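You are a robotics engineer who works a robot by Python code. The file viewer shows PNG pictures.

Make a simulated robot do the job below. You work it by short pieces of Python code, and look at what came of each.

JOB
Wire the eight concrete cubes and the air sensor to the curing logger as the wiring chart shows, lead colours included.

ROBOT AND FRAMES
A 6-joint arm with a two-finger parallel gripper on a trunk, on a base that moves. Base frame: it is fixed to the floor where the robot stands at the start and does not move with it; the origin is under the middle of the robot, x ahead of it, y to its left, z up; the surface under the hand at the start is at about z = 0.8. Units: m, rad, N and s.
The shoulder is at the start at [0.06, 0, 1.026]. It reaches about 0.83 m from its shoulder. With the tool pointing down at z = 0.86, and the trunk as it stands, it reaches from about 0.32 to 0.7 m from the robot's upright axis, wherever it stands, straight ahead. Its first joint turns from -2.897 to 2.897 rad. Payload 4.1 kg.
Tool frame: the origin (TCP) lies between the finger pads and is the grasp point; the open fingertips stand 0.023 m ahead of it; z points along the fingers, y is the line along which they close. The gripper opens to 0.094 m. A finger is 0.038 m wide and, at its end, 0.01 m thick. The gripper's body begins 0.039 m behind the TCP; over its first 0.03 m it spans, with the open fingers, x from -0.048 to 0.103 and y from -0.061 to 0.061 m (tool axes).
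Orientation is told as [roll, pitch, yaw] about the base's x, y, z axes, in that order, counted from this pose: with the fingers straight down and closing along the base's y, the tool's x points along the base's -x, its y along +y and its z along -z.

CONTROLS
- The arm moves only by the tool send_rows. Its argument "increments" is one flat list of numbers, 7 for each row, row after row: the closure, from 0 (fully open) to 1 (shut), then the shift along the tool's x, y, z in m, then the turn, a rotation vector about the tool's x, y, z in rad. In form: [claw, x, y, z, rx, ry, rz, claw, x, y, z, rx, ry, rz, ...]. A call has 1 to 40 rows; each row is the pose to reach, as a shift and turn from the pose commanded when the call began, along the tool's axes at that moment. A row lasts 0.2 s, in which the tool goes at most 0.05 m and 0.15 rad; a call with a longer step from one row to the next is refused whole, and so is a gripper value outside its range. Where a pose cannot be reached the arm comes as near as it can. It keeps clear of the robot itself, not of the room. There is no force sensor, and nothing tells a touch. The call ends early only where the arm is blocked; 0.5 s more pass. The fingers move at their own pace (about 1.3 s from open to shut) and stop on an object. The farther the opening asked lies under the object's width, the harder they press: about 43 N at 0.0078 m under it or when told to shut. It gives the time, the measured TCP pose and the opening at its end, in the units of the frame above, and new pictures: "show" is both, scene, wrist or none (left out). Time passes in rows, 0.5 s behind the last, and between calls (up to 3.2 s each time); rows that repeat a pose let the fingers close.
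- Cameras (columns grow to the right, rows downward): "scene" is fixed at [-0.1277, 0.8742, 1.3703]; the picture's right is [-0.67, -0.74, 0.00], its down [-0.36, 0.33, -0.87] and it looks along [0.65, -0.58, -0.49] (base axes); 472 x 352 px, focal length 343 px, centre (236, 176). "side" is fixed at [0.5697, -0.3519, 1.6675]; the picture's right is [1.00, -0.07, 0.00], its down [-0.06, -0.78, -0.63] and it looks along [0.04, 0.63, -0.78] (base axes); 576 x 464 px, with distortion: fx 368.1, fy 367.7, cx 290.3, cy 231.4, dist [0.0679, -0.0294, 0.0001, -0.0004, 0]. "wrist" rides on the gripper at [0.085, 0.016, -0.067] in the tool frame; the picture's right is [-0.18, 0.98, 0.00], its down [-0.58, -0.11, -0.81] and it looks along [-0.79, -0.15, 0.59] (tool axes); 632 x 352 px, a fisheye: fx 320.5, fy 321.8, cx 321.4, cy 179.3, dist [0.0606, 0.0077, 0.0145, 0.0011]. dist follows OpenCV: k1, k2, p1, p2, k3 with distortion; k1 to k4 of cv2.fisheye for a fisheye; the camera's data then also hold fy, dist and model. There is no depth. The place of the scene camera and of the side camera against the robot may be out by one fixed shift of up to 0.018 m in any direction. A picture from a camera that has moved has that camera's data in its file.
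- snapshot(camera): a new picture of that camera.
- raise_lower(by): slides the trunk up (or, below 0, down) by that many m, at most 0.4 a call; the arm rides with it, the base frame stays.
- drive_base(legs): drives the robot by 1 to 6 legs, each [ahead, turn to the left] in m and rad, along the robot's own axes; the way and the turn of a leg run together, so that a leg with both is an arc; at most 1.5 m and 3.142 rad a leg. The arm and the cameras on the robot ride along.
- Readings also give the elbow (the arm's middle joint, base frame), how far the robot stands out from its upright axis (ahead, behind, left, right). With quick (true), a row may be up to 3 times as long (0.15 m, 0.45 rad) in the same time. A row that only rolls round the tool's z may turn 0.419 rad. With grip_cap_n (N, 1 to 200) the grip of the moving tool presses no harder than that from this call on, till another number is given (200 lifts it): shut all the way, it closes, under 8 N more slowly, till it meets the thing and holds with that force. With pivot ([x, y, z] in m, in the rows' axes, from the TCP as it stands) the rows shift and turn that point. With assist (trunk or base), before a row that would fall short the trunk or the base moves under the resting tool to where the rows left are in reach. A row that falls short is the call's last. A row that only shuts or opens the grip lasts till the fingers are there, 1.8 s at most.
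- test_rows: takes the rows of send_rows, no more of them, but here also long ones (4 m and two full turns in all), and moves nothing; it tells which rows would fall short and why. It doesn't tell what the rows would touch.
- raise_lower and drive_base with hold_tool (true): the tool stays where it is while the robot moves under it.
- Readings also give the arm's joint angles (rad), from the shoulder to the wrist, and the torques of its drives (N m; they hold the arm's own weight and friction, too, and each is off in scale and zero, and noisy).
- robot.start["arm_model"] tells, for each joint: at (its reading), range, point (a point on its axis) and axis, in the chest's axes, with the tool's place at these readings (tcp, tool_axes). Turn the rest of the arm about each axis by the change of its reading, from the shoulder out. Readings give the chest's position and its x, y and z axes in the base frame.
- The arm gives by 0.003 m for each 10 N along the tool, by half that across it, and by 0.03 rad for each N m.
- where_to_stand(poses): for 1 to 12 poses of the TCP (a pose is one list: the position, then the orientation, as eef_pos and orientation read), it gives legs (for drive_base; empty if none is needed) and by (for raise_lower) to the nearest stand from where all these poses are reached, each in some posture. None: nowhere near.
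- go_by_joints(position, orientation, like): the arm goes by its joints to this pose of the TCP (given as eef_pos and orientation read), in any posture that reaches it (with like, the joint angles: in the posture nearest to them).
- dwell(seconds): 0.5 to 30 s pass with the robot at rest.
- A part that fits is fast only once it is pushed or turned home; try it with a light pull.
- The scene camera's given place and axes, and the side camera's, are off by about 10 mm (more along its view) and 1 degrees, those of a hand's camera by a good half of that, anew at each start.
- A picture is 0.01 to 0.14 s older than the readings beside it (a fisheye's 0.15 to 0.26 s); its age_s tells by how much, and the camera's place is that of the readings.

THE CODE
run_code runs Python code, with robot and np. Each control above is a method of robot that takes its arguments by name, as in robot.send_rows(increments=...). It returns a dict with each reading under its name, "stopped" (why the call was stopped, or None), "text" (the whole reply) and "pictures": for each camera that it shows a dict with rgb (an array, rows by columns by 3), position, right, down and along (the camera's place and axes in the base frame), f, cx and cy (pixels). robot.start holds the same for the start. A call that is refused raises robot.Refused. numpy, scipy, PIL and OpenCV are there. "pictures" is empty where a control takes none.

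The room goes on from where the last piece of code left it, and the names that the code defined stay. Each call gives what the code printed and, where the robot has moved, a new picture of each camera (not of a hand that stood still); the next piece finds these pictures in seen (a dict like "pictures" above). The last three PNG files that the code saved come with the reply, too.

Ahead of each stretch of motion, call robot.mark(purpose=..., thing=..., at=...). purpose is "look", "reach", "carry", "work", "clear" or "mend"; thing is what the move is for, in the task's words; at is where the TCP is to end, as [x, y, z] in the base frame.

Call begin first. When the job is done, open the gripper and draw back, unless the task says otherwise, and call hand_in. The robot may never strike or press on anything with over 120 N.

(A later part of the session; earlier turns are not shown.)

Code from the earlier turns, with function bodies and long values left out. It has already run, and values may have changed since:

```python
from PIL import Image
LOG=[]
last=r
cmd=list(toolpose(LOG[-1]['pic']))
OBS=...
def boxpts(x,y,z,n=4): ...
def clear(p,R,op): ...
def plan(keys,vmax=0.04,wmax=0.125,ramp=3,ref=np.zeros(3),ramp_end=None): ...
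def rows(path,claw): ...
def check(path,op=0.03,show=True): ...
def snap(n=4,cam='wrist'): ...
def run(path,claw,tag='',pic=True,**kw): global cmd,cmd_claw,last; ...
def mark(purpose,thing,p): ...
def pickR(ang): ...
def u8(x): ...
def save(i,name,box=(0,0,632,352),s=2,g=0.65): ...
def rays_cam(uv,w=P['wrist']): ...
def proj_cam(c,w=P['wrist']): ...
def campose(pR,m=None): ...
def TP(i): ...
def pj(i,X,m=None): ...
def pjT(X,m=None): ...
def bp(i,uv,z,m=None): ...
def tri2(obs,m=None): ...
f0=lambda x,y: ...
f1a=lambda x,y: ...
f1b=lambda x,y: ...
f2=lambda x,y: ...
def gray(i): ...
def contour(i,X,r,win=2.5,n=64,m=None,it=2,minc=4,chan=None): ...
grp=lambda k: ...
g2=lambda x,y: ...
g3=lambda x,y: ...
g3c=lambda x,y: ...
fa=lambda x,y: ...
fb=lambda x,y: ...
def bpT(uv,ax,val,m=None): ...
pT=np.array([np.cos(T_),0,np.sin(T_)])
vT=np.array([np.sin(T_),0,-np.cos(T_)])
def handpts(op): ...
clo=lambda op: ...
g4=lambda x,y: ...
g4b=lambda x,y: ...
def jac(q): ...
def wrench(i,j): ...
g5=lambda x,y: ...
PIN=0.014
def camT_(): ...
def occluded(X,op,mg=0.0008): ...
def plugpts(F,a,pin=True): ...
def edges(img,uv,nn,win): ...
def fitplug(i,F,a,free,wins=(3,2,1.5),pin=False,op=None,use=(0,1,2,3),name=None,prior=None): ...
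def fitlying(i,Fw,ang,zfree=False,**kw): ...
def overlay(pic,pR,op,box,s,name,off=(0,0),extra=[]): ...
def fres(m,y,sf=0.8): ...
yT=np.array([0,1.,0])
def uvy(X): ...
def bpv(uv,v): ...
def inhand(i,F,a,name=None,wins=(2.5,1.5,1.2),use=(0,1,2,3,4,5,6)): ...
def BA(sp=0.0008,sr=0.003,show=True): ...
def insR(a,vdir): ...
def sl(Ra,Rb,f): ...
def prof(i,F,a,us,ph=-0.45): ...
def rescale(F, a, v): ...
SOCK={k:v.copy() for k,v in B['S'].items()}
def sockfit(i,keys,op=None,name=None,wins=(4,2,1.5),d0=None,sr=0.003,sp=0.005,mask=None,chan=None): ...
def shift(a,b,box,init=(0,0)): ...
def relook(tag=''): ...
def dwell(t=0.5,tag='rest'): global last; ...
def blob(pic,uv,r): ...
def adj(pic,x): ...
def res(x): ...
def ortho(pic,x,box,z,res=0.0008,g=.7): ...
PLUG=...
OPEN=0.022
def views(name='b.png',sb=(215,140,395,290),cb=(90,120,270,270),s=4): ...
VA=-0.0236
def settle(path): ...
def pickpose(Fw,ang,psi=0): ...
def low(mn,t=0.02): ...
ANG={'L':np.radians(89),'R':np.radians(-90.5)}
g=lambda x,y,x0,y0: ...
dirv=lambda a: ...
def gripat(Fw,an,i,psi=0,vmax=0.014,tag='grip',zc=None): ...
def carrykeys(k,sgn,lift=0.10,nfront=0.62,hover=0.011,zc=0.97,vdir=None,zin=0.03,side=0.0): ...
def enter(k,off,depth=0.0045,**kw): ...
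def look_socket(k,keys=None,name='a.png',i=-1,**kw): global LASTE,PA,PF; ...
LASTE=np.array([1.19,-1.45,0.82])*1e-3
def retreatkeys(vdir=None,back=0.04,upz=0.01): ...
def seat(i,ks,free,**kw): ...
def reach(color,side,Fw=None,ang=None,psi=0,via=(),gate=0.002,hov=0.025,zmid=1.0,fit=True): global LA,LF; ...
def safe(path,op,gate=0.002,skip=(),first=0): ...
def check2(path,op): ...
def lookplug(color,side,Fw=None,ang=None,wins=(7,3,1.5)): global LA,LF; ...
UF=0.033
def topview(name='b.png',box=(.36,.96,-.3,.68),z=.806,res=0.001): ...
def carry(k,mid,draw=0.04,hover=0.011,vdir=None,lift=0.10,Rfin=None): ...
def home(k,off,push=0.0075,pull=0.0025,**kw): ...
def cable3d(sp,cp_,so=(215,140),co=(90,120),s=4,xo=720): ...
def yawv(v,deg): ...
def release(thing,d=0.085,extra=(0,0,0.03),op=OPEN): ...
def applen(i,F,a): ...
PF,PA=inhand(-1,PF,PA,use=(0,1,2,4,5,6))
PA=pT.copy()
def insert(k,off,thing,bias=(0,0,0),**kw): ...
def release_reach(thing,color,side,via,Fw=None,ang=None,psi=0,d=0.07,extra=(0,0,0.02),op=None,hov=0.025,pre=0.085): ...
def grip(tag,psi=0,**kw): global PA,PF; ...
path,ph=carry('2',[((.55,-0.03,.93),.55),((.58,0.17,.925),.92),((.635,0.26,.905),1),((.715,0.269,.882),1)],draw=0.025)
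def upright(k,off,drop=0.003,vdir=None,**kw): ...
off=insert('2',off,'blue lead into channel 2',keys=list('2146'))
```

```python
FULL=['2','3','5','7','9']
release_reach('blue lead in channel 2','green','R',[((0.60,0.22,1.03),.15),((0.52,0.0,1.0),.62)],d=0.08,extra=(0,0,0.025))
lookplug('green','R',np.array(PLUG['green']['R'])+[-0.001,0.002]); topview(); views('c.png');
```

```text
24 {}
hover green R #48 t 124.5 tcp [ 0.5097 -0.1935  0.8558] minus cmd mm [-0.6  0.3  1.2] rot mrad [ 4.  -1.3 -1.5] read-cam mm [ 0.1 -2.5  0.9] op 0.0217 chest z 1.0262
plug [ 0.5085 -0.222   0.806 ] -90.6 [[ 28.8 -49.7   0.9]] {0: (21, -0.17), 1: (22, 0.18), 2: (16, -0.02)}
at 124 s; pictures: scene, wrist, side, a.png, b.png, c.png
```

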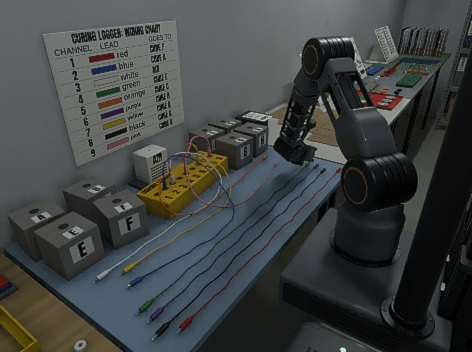

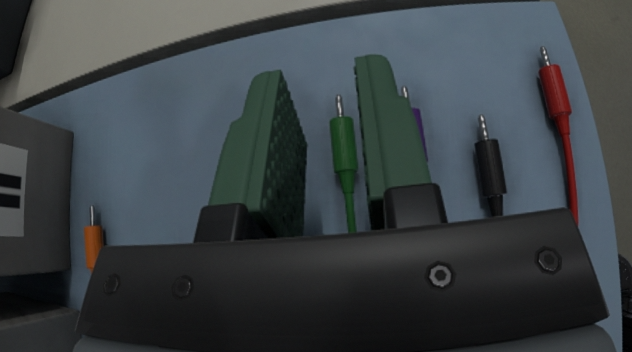

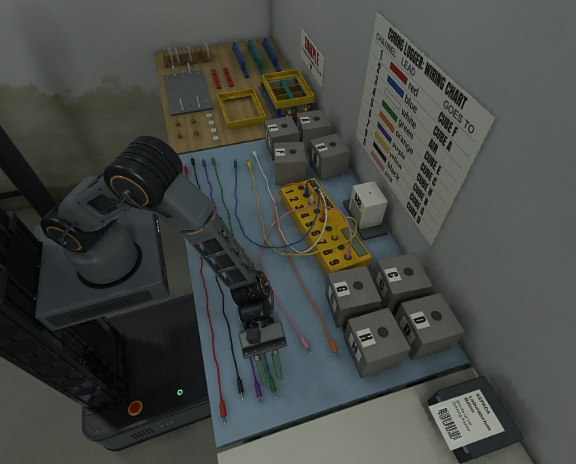

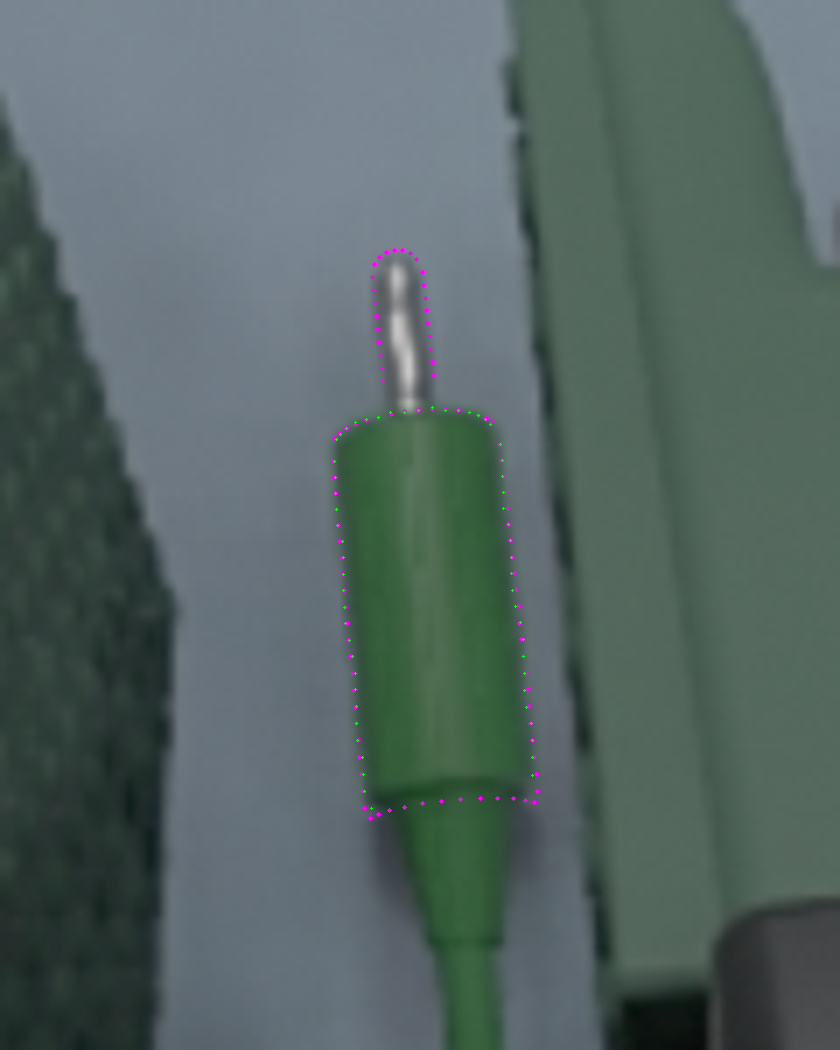

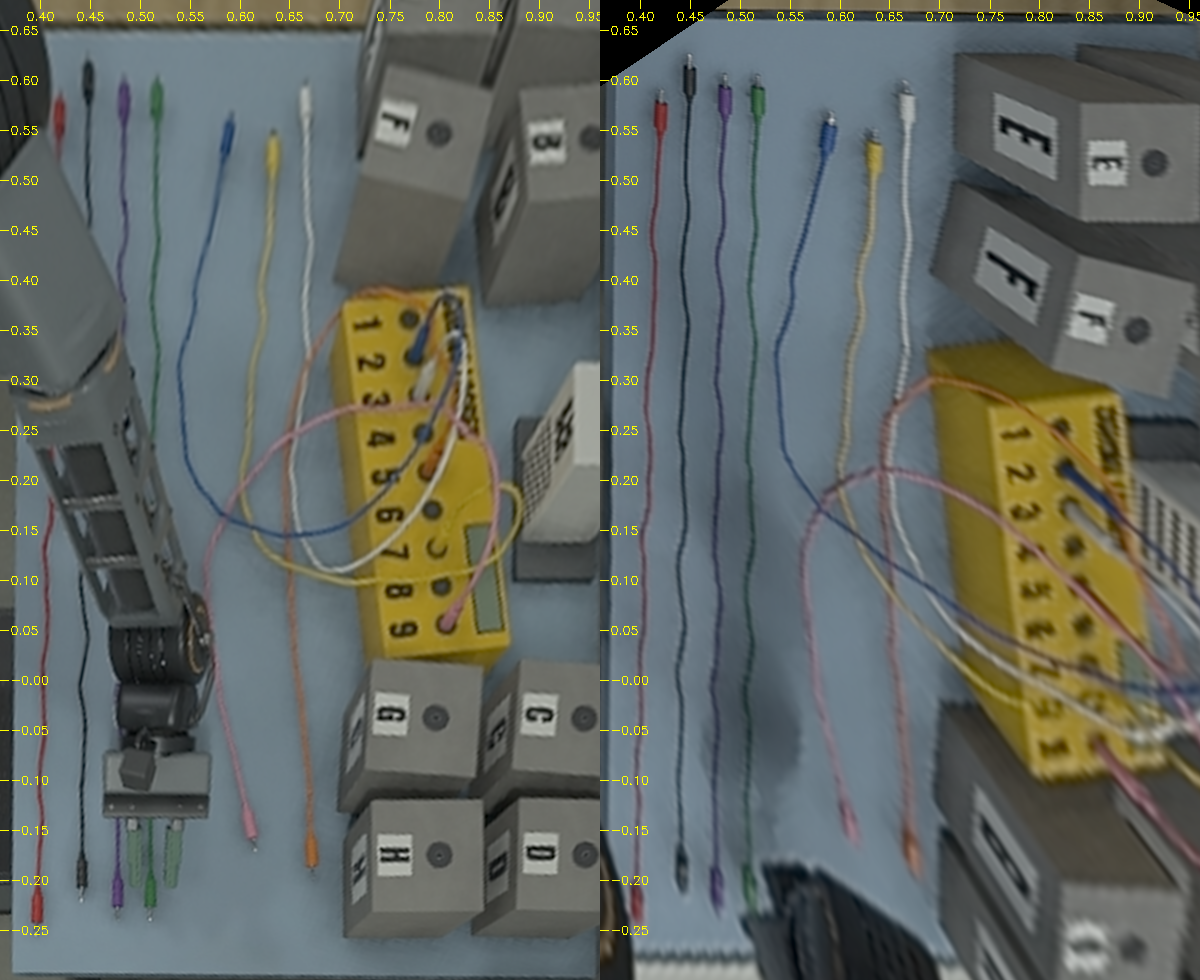

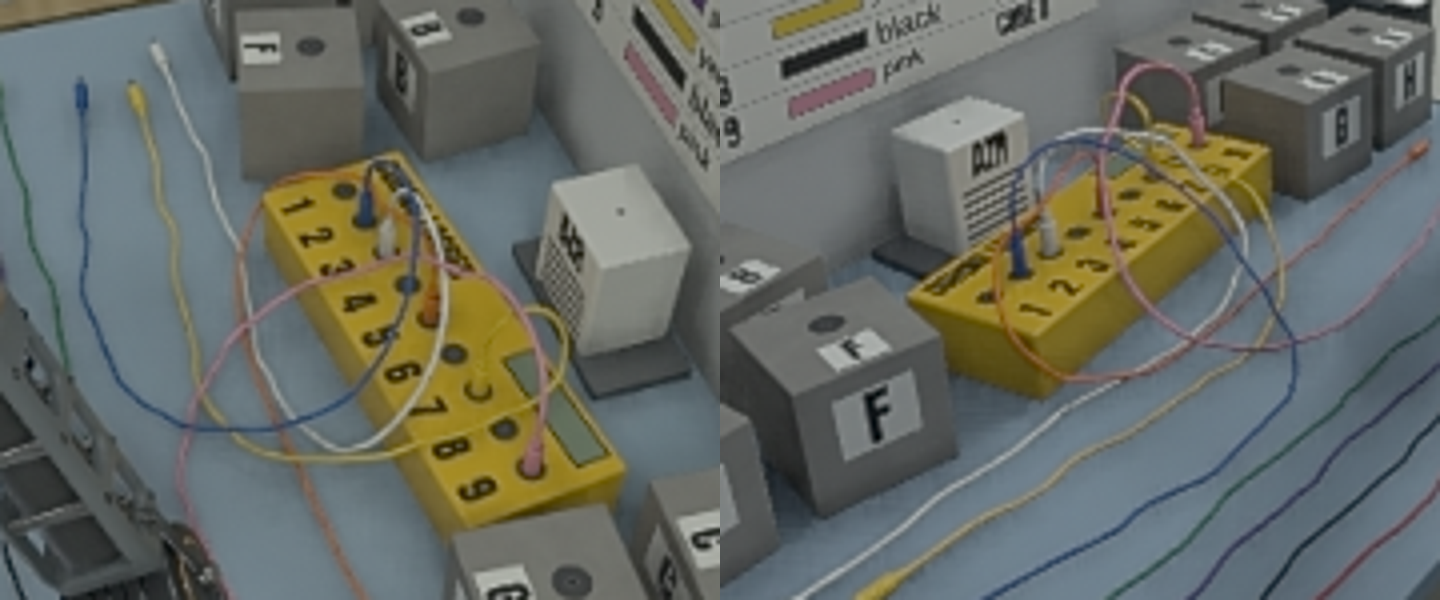

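```python
UF=0.032
def grip(tag,psi=0,**kw):
    global PF,PA
    gripat(LF,LA,len(LOG)-1,psi,tag=tag,**kw); i=len(LOG)-1
    z=0.5*(LOG[i]['pos'][2]+TP(i)[0][2]); v=0.7*(0.8061-z)+0.3*-0.0228; print('v %.1f'%(v*1e3))
    PF,PA=inhand(i,UF*pT+v*vT,pT,'a.png',wins=(4.5,2,1.2),use=(0,1,2,4,5,6))
    if psi==0: PA=pT.copy(); PF[1]=0
    assert 0.009<last['opening']<0.0115 and 0.0302<PF@pT<0.0355
def inhand(i,F,a,name=None,wins=(2.5,1.5,1.2),use=(0,1,2,4,5,6),prior=(1.5,1,3)):
    F,a,info=fitplug(i,F,a,[('t',pT),('t',yT),('r',vT)],pin=True,use=use,name=name,wins=wins,prior=prior,op=0.011)
    print('plug front u,v,y',(uvy(F)[0]*1e3).round(2),'skew deg',round(np.degrees(a[1]),2),'tip',(uvy(F+PIN*a)[0]*1e3).round(2),info); return F,a
def look_socket(k,keys=None,name='a.png',i=-1,refit=None,**kw):
    global PF,PA,LASTE
    i=i%len(LOG)
    if keys is None: keys=[k]+[str(j) for j in range(1,10) if 0<abs(j-int(k))<=3 and str(j) not in FULL] if k.isdigit() else [k]
    F,a=inhand(i,PF,PA)
    if refit or (refit is None and not LOG[i]['tag'].startswith(('enter','home','press','pull'))): PF,PA=F,a
    p,R=sockfit(i,keys,name=name,**kw); off=SOCK[k]-p-R@(PF+PIN*PA); LASTE=p-LOG[i]['cmd'][0]
    print('socket-tip',(off*1e3).round(2),'socket-front z %.2f'%((SOCK[k]-p-R@PF)[2]*1e3),'pose-cmd',(LASTE*1e3).round(2),'axis',(R@PA).round(3),'tq',LOG[i]['tq']); return off
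grip('grip green R')
path,ph=carry('4',[((.52,-0.03,.935),.55),((.55,0.16,.93),.92),((.62,0.235,.915),1),((.70,0.238,.888),1),((.737,0.206,.877),1)],draw=0.015); safe(path,0.011,first=1)
mark('carry','green lead to channel 4',ph-[0,0,0.025]); run(path,1.0,'hover ch4'); off=look_socket('4',keys=list('41685'),wins=(6,3,1.5)); views();
```

```text
grip green R #49 t 126.4 tcp [ 0.5097 -0.1907  0.8284] minus cmd mm [ 0.3 -0.3  0.6] rot mrad [-0.3  5.6 -2. ] read-cam mm [-0.2 -1.   1.5] op 0.0096 chest z 1.0262
tq [  0.47 -15.58  -0.06  -4.22  -0.3    0.85  -0.02] before [  0.65 -15.09  -0.06  -4.88  -0.39   0.81  -0.02]
v -23.0
plug front u,v,y [ 33.24 -22.96   0.56] skew deg 4.4 tip [ 47.2  -22.96   1.64] {1: (9, -0.13), 2: (8, -0.04), 5: (9, 0.06), 6: (3, 0.11)}
[[0.509, -0.242, 0.815], [0.506, -0.245, 0.89], [0.508, -0.19, 0.921], [0.515, -0.081, 0.934], [0.526, 0.018, 0.933], [0.539, 0.104, 0.931], [0.574, 0.202, 0.926], [0.663, 0.237, 0.901], [0.732, 0.208, 0.878], [0.764, 0.203, 0.87]]
28 {}
hover ch4 #50 t 132.5 tcp [0.7403 0.1994 0.9186] minus cmd mm [-0.9 -0.4  1.9] rot mrad [-4.   2.4  2.2] read-cam mm [-0.9 -1.  -0.9] op 0.0095 chest z 1.0262
plug front u,v,y [ 33.26 -22.96   0.07] skew deg -0.78 tip [ 47.26 -22.96  -0.12] {1: (11, 0.11), 2: (7, 0.07), 5: (5, -0.13), 6: (5, -0.17)}
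 sockfit #50 d [ 2.3 -0.9 -2.3 -1.3  2.2 -3. ] {'4': (53, 0.11), '1': (72, 0.08), '6': (72, 0.1), '8': (21, 0.41), '5': (56, 0.1)}
socket-tip [ -1.17   1.75 -10.46] socket-front z -24.45 pose-cmd [ 1.37 -1.36 -0.41] axis [-0.003 -0.019 -1.   ] tq [  0.69 -16.38  -0.11  -7.55   0.06  -0.66   0.01]
at 137 s; pictures: scene, wrist, side, a.png, b.png
```

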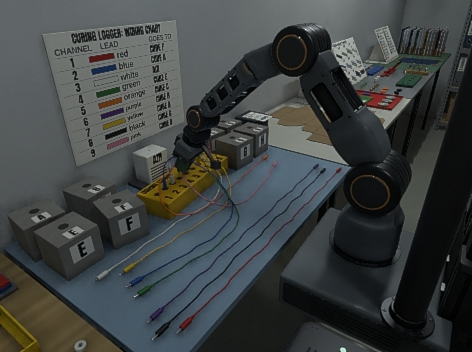

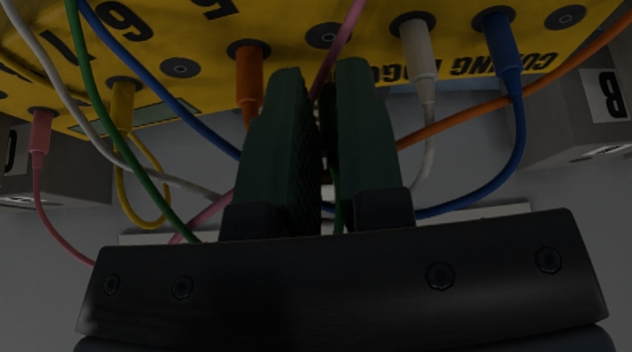

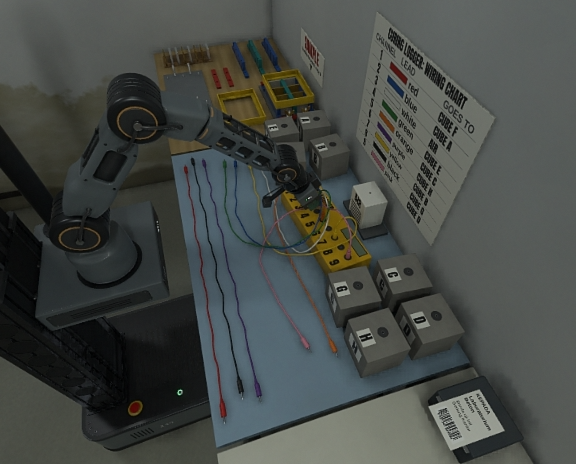

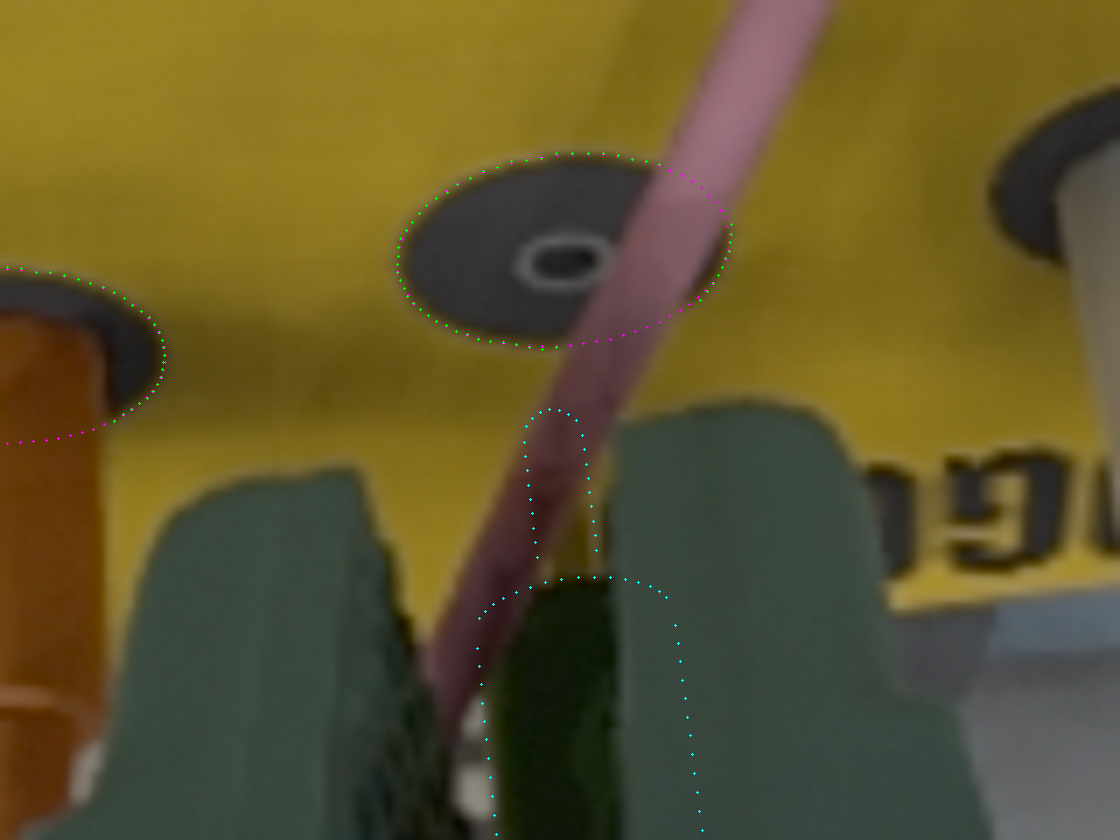

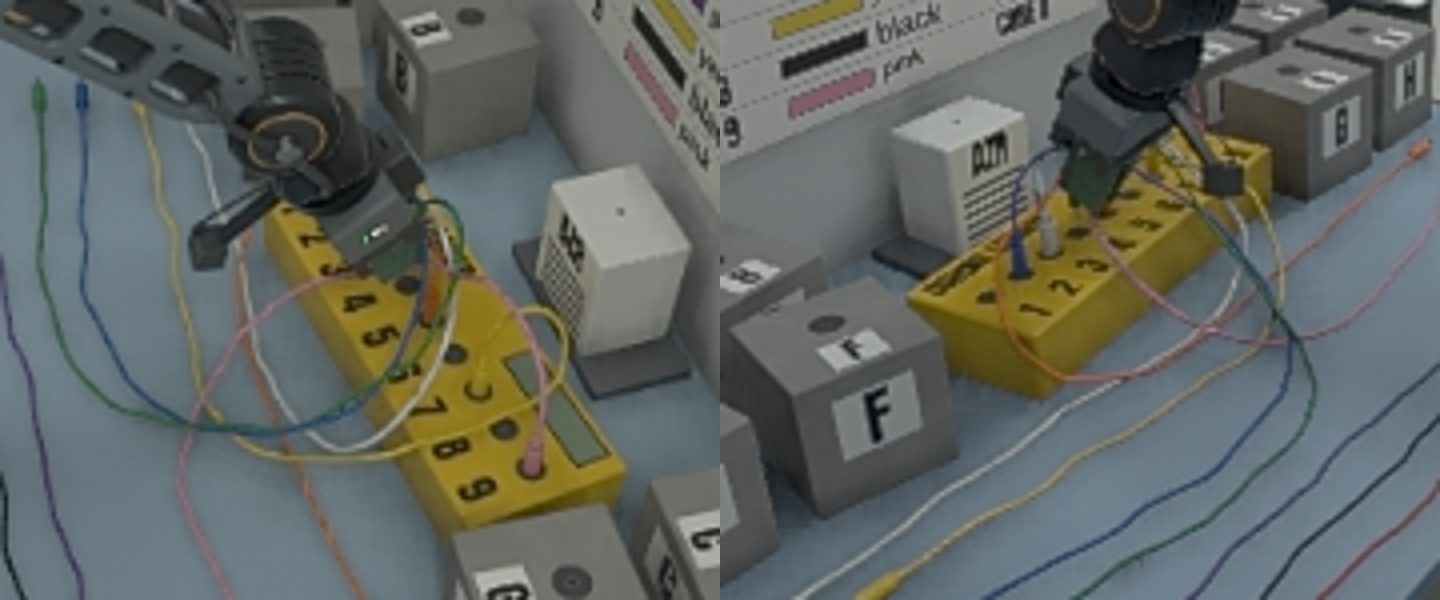

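```python
mark('work','green lead into channel 4',cmd[0]+off-[0,0,0.014])
o=off+[0.0002,-0.0003,-0.0008]; off=enter('4',o,depth=0.0048,keys=list('4165'))
```

```text
enter 4 #51 t 138.0 tcp [0.7399 0.2006 0.9034] minus cmd mm [-0.3 -0.7  2.7] rot mrad [-3.  -2.3 -1.1] read-cam mm [-0.8 -1.6 -0.5] op 0.0097 chest z 1.027
plug front u,v,y [ 33.23 -22.96   0.19] skew deg 0.01 tip [ 47.23 -22.96   0.2 ] {1: (11, 0.07), 2: (8, 0.08), 5: (4, 0.04), 6: (2, -0.33)}
 sockfit #51 d [ 1.6 -0.5 -1.9 -2.4  0.3 -0.6] {'4': (12, 0.11), '1': (72, 0.08), '6': (72, 0.12), '5': (42, 0.09)}
socket-tip [-0.4   0.22  4.21] socket-front z -9.79 pose-cmd [ 1.25 -1.26  0.83] axis [ 0.004 -0.019 -1.   ] tq [  0.7  -14.47  -0.08  -5.71   0.13  -0.44  -0.05]
at 138 s; pictures: scene, wrist, side, a.png
```

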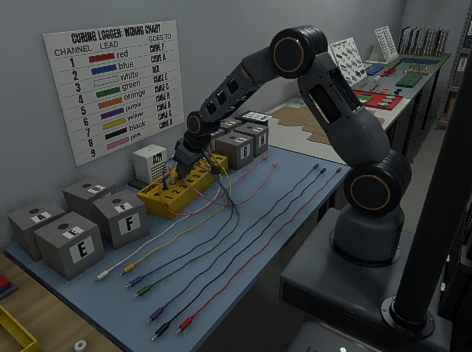

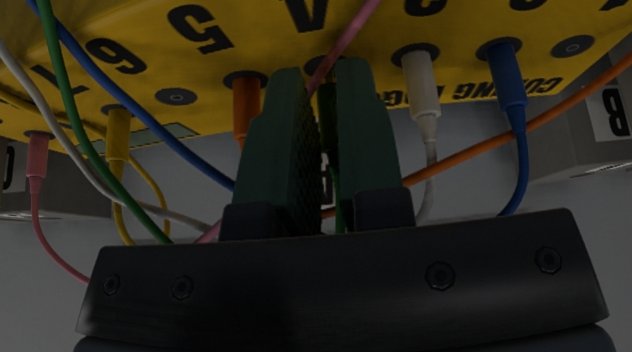

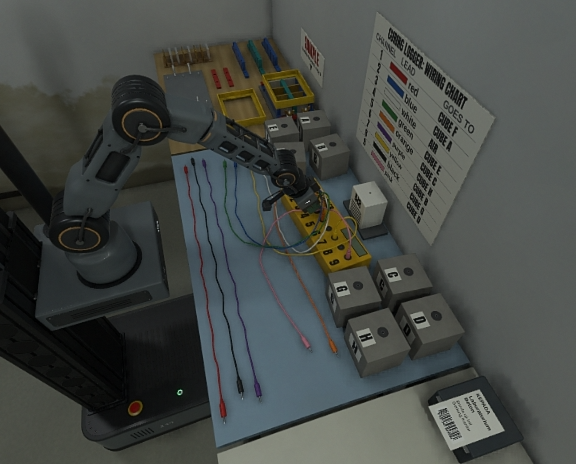

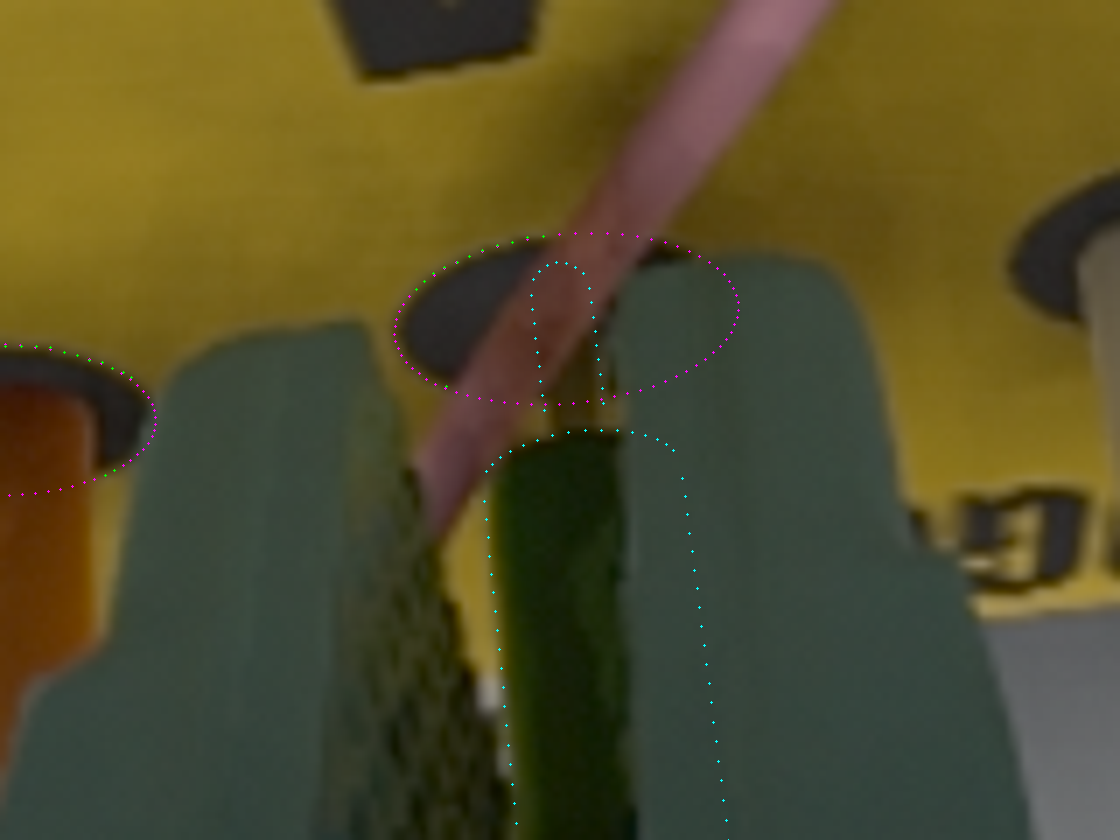

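```python
off=home('4',off,keys=list('4165'))
```

```text
home+pull 4 #52 t 140.0 tcp [0.74   0.201  0.8924] minus cmd mm [-0.  -0.4 -1.8] rot mrad [-3.4 -1.9 -0.1] read-cam mm [-0.7 -1.9  0.5] op 0.0096 chest z 1.0266
plug front u,v,y [ 32.41 -22.96   0.6 ] skew deg 2.07 tip [ 46.4  -22.96   1.1 ] {1: (10, 0.05), 2: (5, -0.11), 5: (1, -0.15), 6: (1, 1.32)}
 sockfit #52 d [ 1.4 -1.  -0.8 -2.9 -4.9 -1.7] {'4': (3, 0.04), '1': (72, 0.11), '6': (72, 0.19), '5': (37, 0.15)}
socket-tip [-0.56  0.28 14.03] socket-front z 0.03 pose-cmd [ 1.39 -1.37 -2.63] axis [ 0.008 -0.02  -1.   ] tq [ -0.9  -16.16  -0.12  -6.76   0.25  -0.15  -0.07]
at 140 s; pictures: scene, wrist, side, a.png
```

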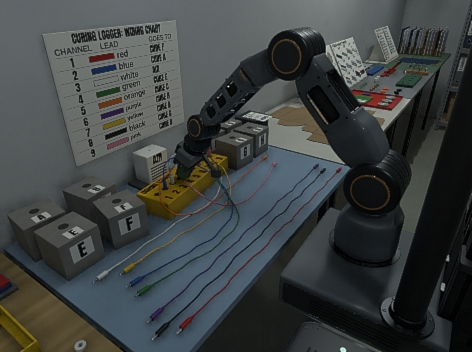

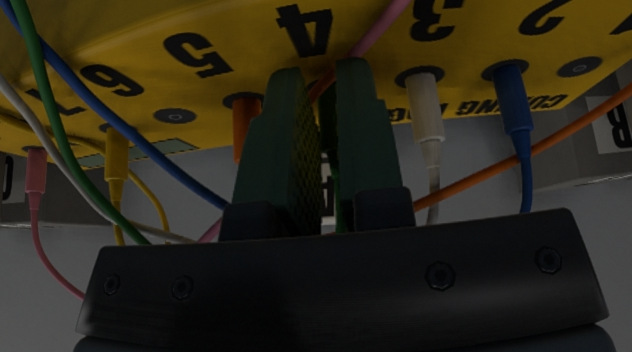

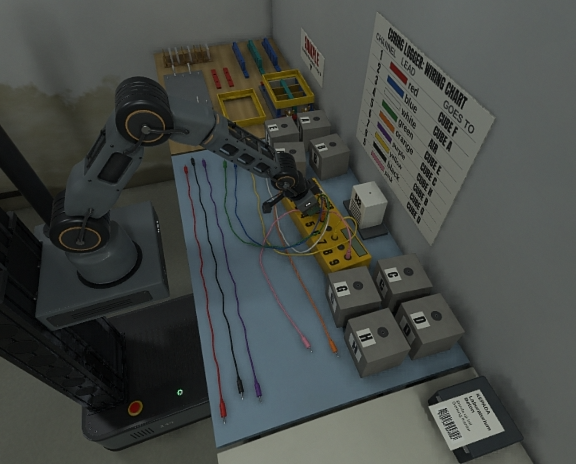

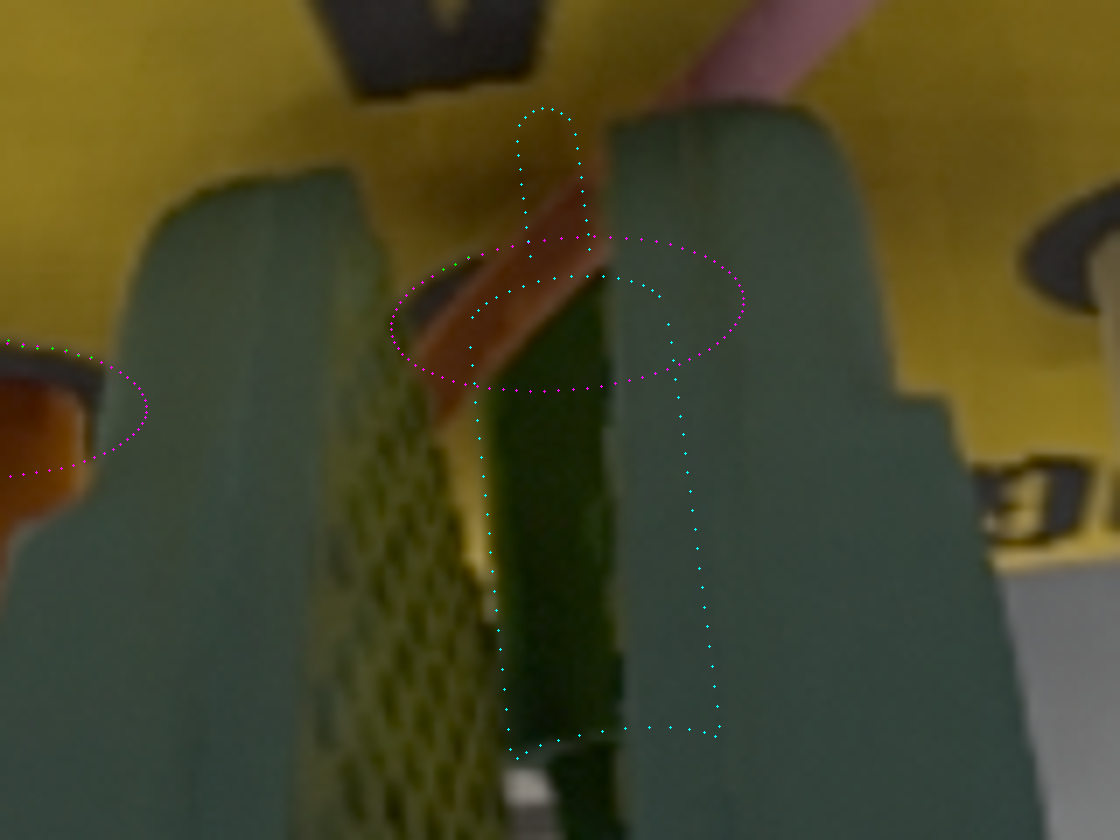

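```python
def strip(idx,box=(305,50,355,190),s=6,name='a.png',g=0.5):
    ims=[]
    for i in idx:
        im=np.clip(LOG[i]['pic']['rgb'],0,255)[box[1]:box[3],box[0]:box[2]]; im=255*(np.clip(im/np.percentile(im,97),0,1))**g
        ims.append(np.array(Image.fromarray(im.astype(np.uint8)).resize((im.shape[1]*s,im.shape[0]*s),Image.BICUBIC)))
    Image.fromarray(np.hstack(ims)).save(name)
strip([49,50,51,52])
```

```text
at 140 s; pictures: a.png
```

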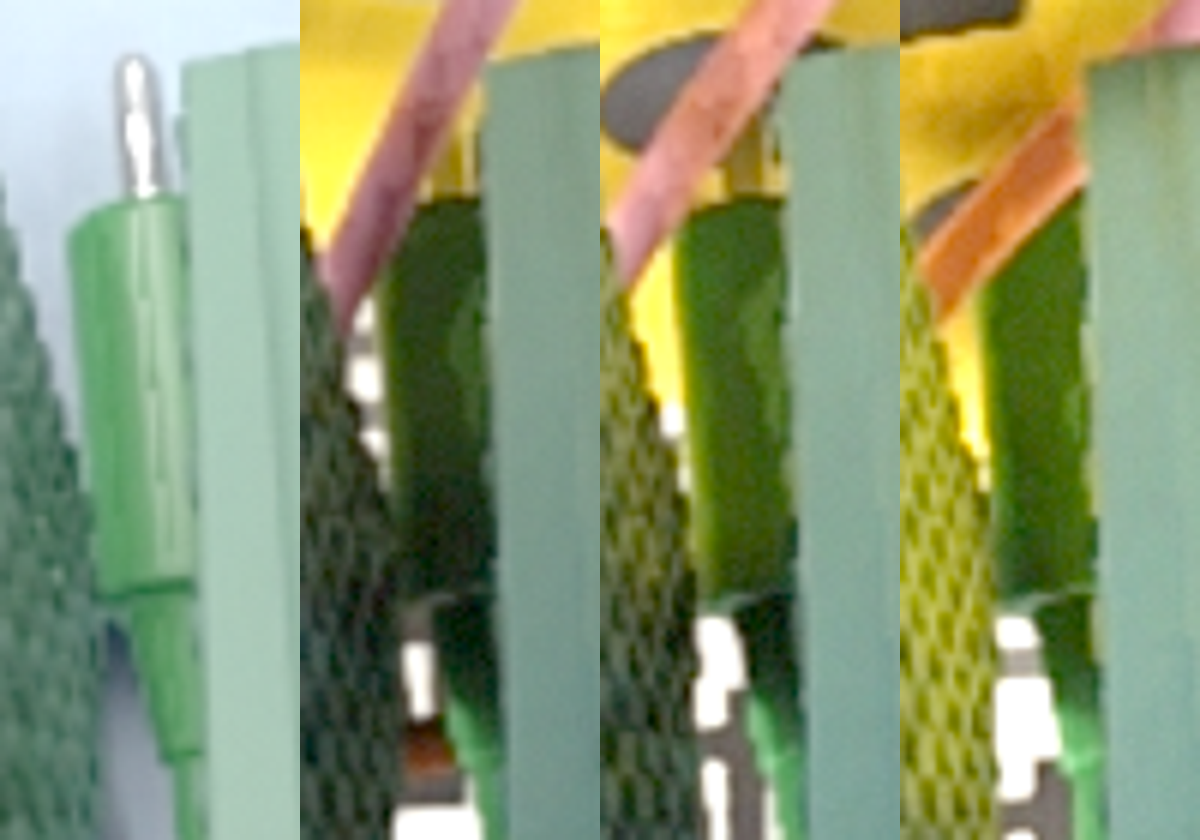

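```python
FULL=list('234579')
release_reach('green lead in channel 4','purple','L',[((0.60,0.26,1.04),.2),((0.50,0.43,1.0),.7)],d=0.08,extra=(0,0,0.03))
lookplug('purple','L',np.array(PLUG['purple']['L'])+[-0.001,0.001]); topview(); views('c.png');
```

```text
25 {}
hover purple L #53 t 146.6 tcp [0.4843 0.5619 0.8546] minus cmd mm [ 0.3  0.3 -0. ] rot mrad [-4.6 -3.7  4.9] read-cam mm [-1.1 -0.3  0.4] op 0.0218 chest z 1.0269
plug [0.4841 0.5925 0.806 ] 89.2 [[ 30.9 -48.5  -0.8]] {0: (22, -0.35), 1: (22, 0.28), 2: (16, -0.02)}
at 147 s; pictures: scene, wrist, side, a.png, b.png, c.png
```

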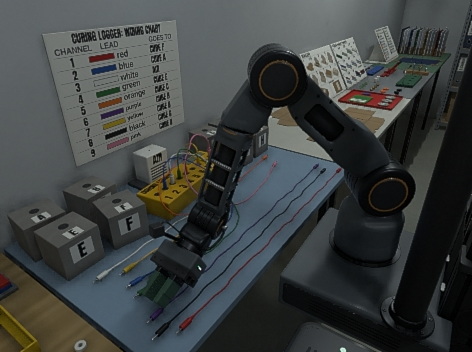

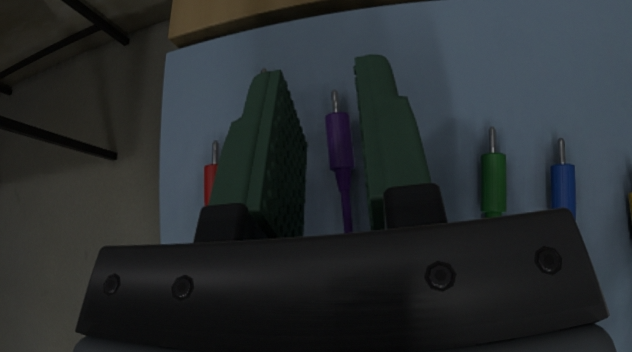

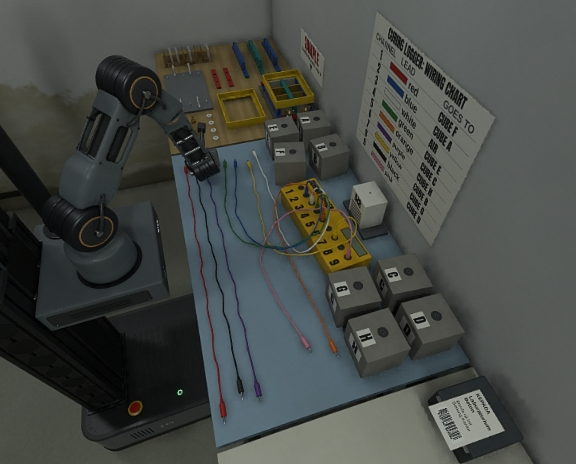

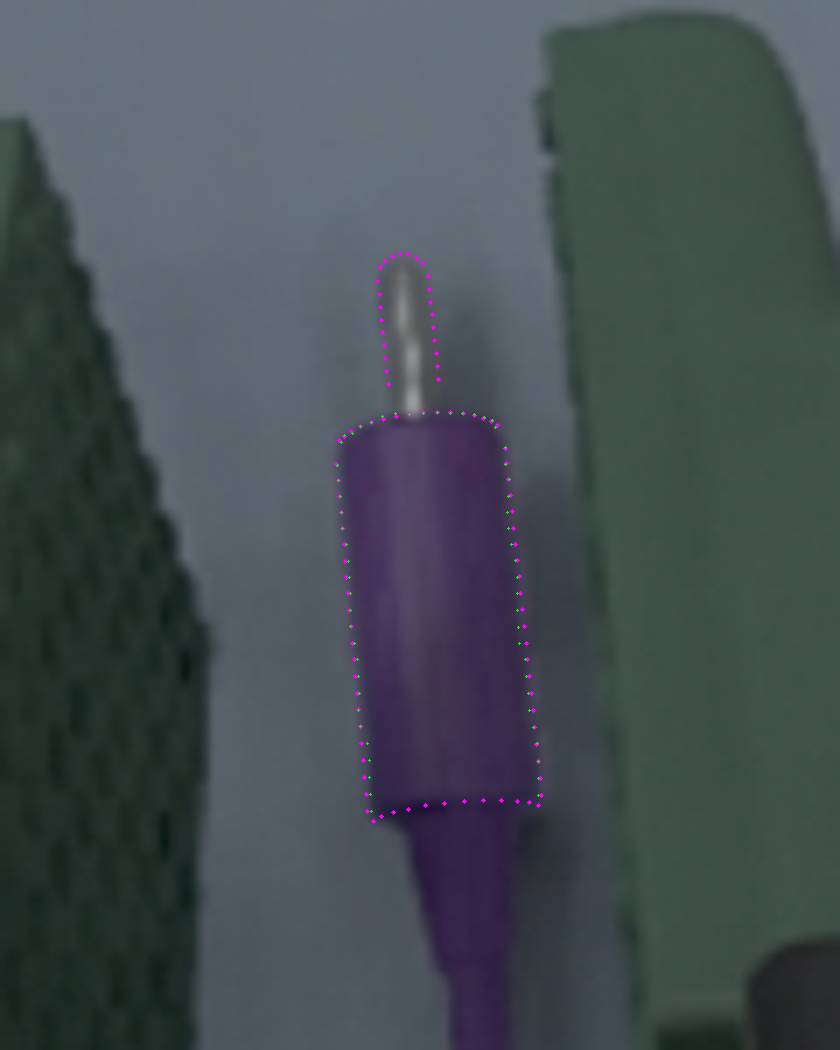

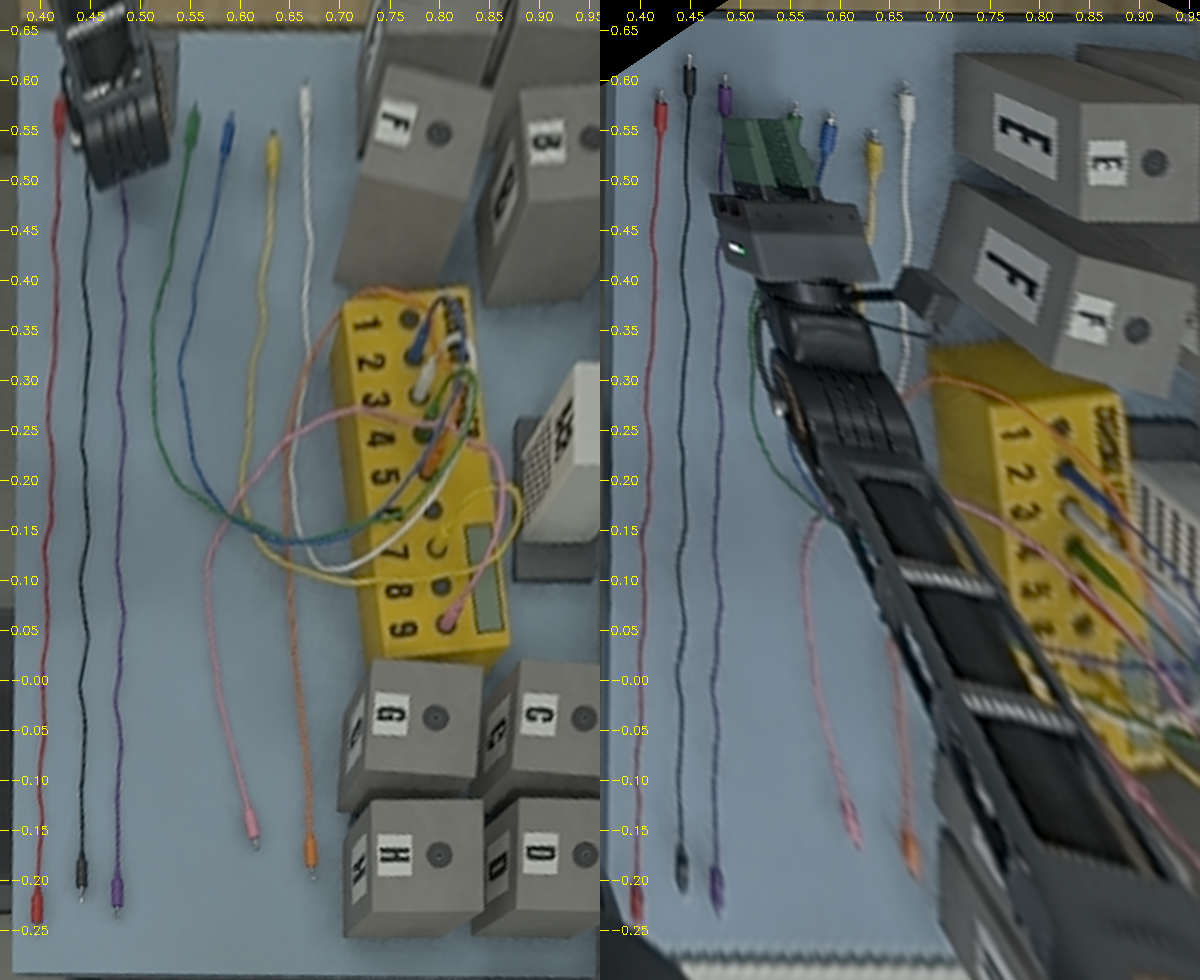

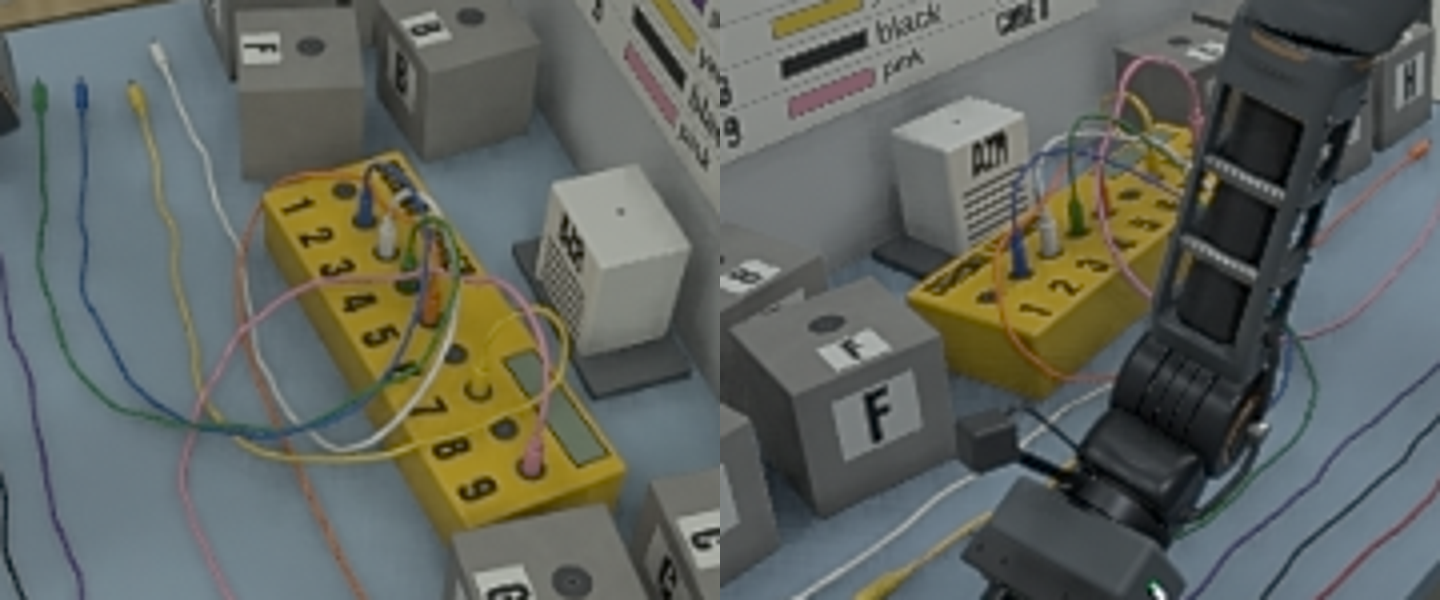

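```python
import inspect
print(LF,np.degrees(LA),OBS)
grip('grip purple L'); a,b=topview()
```

```text
[0.48406958 0.59250743 0.806     ] 89.16464960331659 {'H': (0.7553, -0.2073, 0.05, 0.05, 0.9005, 0), 'G': (0.7525, -0.083, 0.05, 0.05, 0.9005, -0.07), 'D': (0.886, -0.207, 0.05, 0.05, 0.9005, 0), 'C': (0.885, -0.084, 0.05, 0.05, 0.9005, -0.07), 'E': (0.767, 0.576, 0.05, 0.05, 0.9005, 0), 'F': (0.7536, 0.438, 0.05, 0.05, 0.9005, -0.236), 'A': (0.887, 0.581, 0.05, 0.05, 0.9005, -0.07), 'B': (0.889, 0.431, 0.05, 0.05, 0.9005, 0.07), 'log': (0.768, 0.168, 0.052, 0.175, 0.86, 0.12), 'air': (0.913, 0.18, 0.03, 0.035, 0.911, 0), 'table': (0.67, 0.19, 0.3, 2, 0.8005, 0), 'wall': (1.07, 0.19, 0.1, 2, 2, 0)}
grip purple L #54 t 148.5 tcp [0.4813 0.5604 0.8273] minus cmd mm [-1.9  0.1 -0.5] rot mrad [-0.6  0.9  0.4] read-cam mm [ 0.  -0.4  0.7] op 0.0097 chest z 1.0268
tq [  0.58 -14.68  -0.25  -3.62   0.21   0.89  -0.02] before [  0.66 -14.6   -0.05  -3.79   0.25   0.78   0.01]
v -21.9
plug front u,v,y [ 33.55 -21.94   0.09] skew deg 0.15 tip [ 47.55 -21.94   0.13] {1: (10, 0.01), 2: (9, 0.01), 4: (1, -0.41), 5: (9, 0.15), 6: (7, -0.4)}
at 149 s; pictures: scene, wrist, side, a.png, b.png
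```

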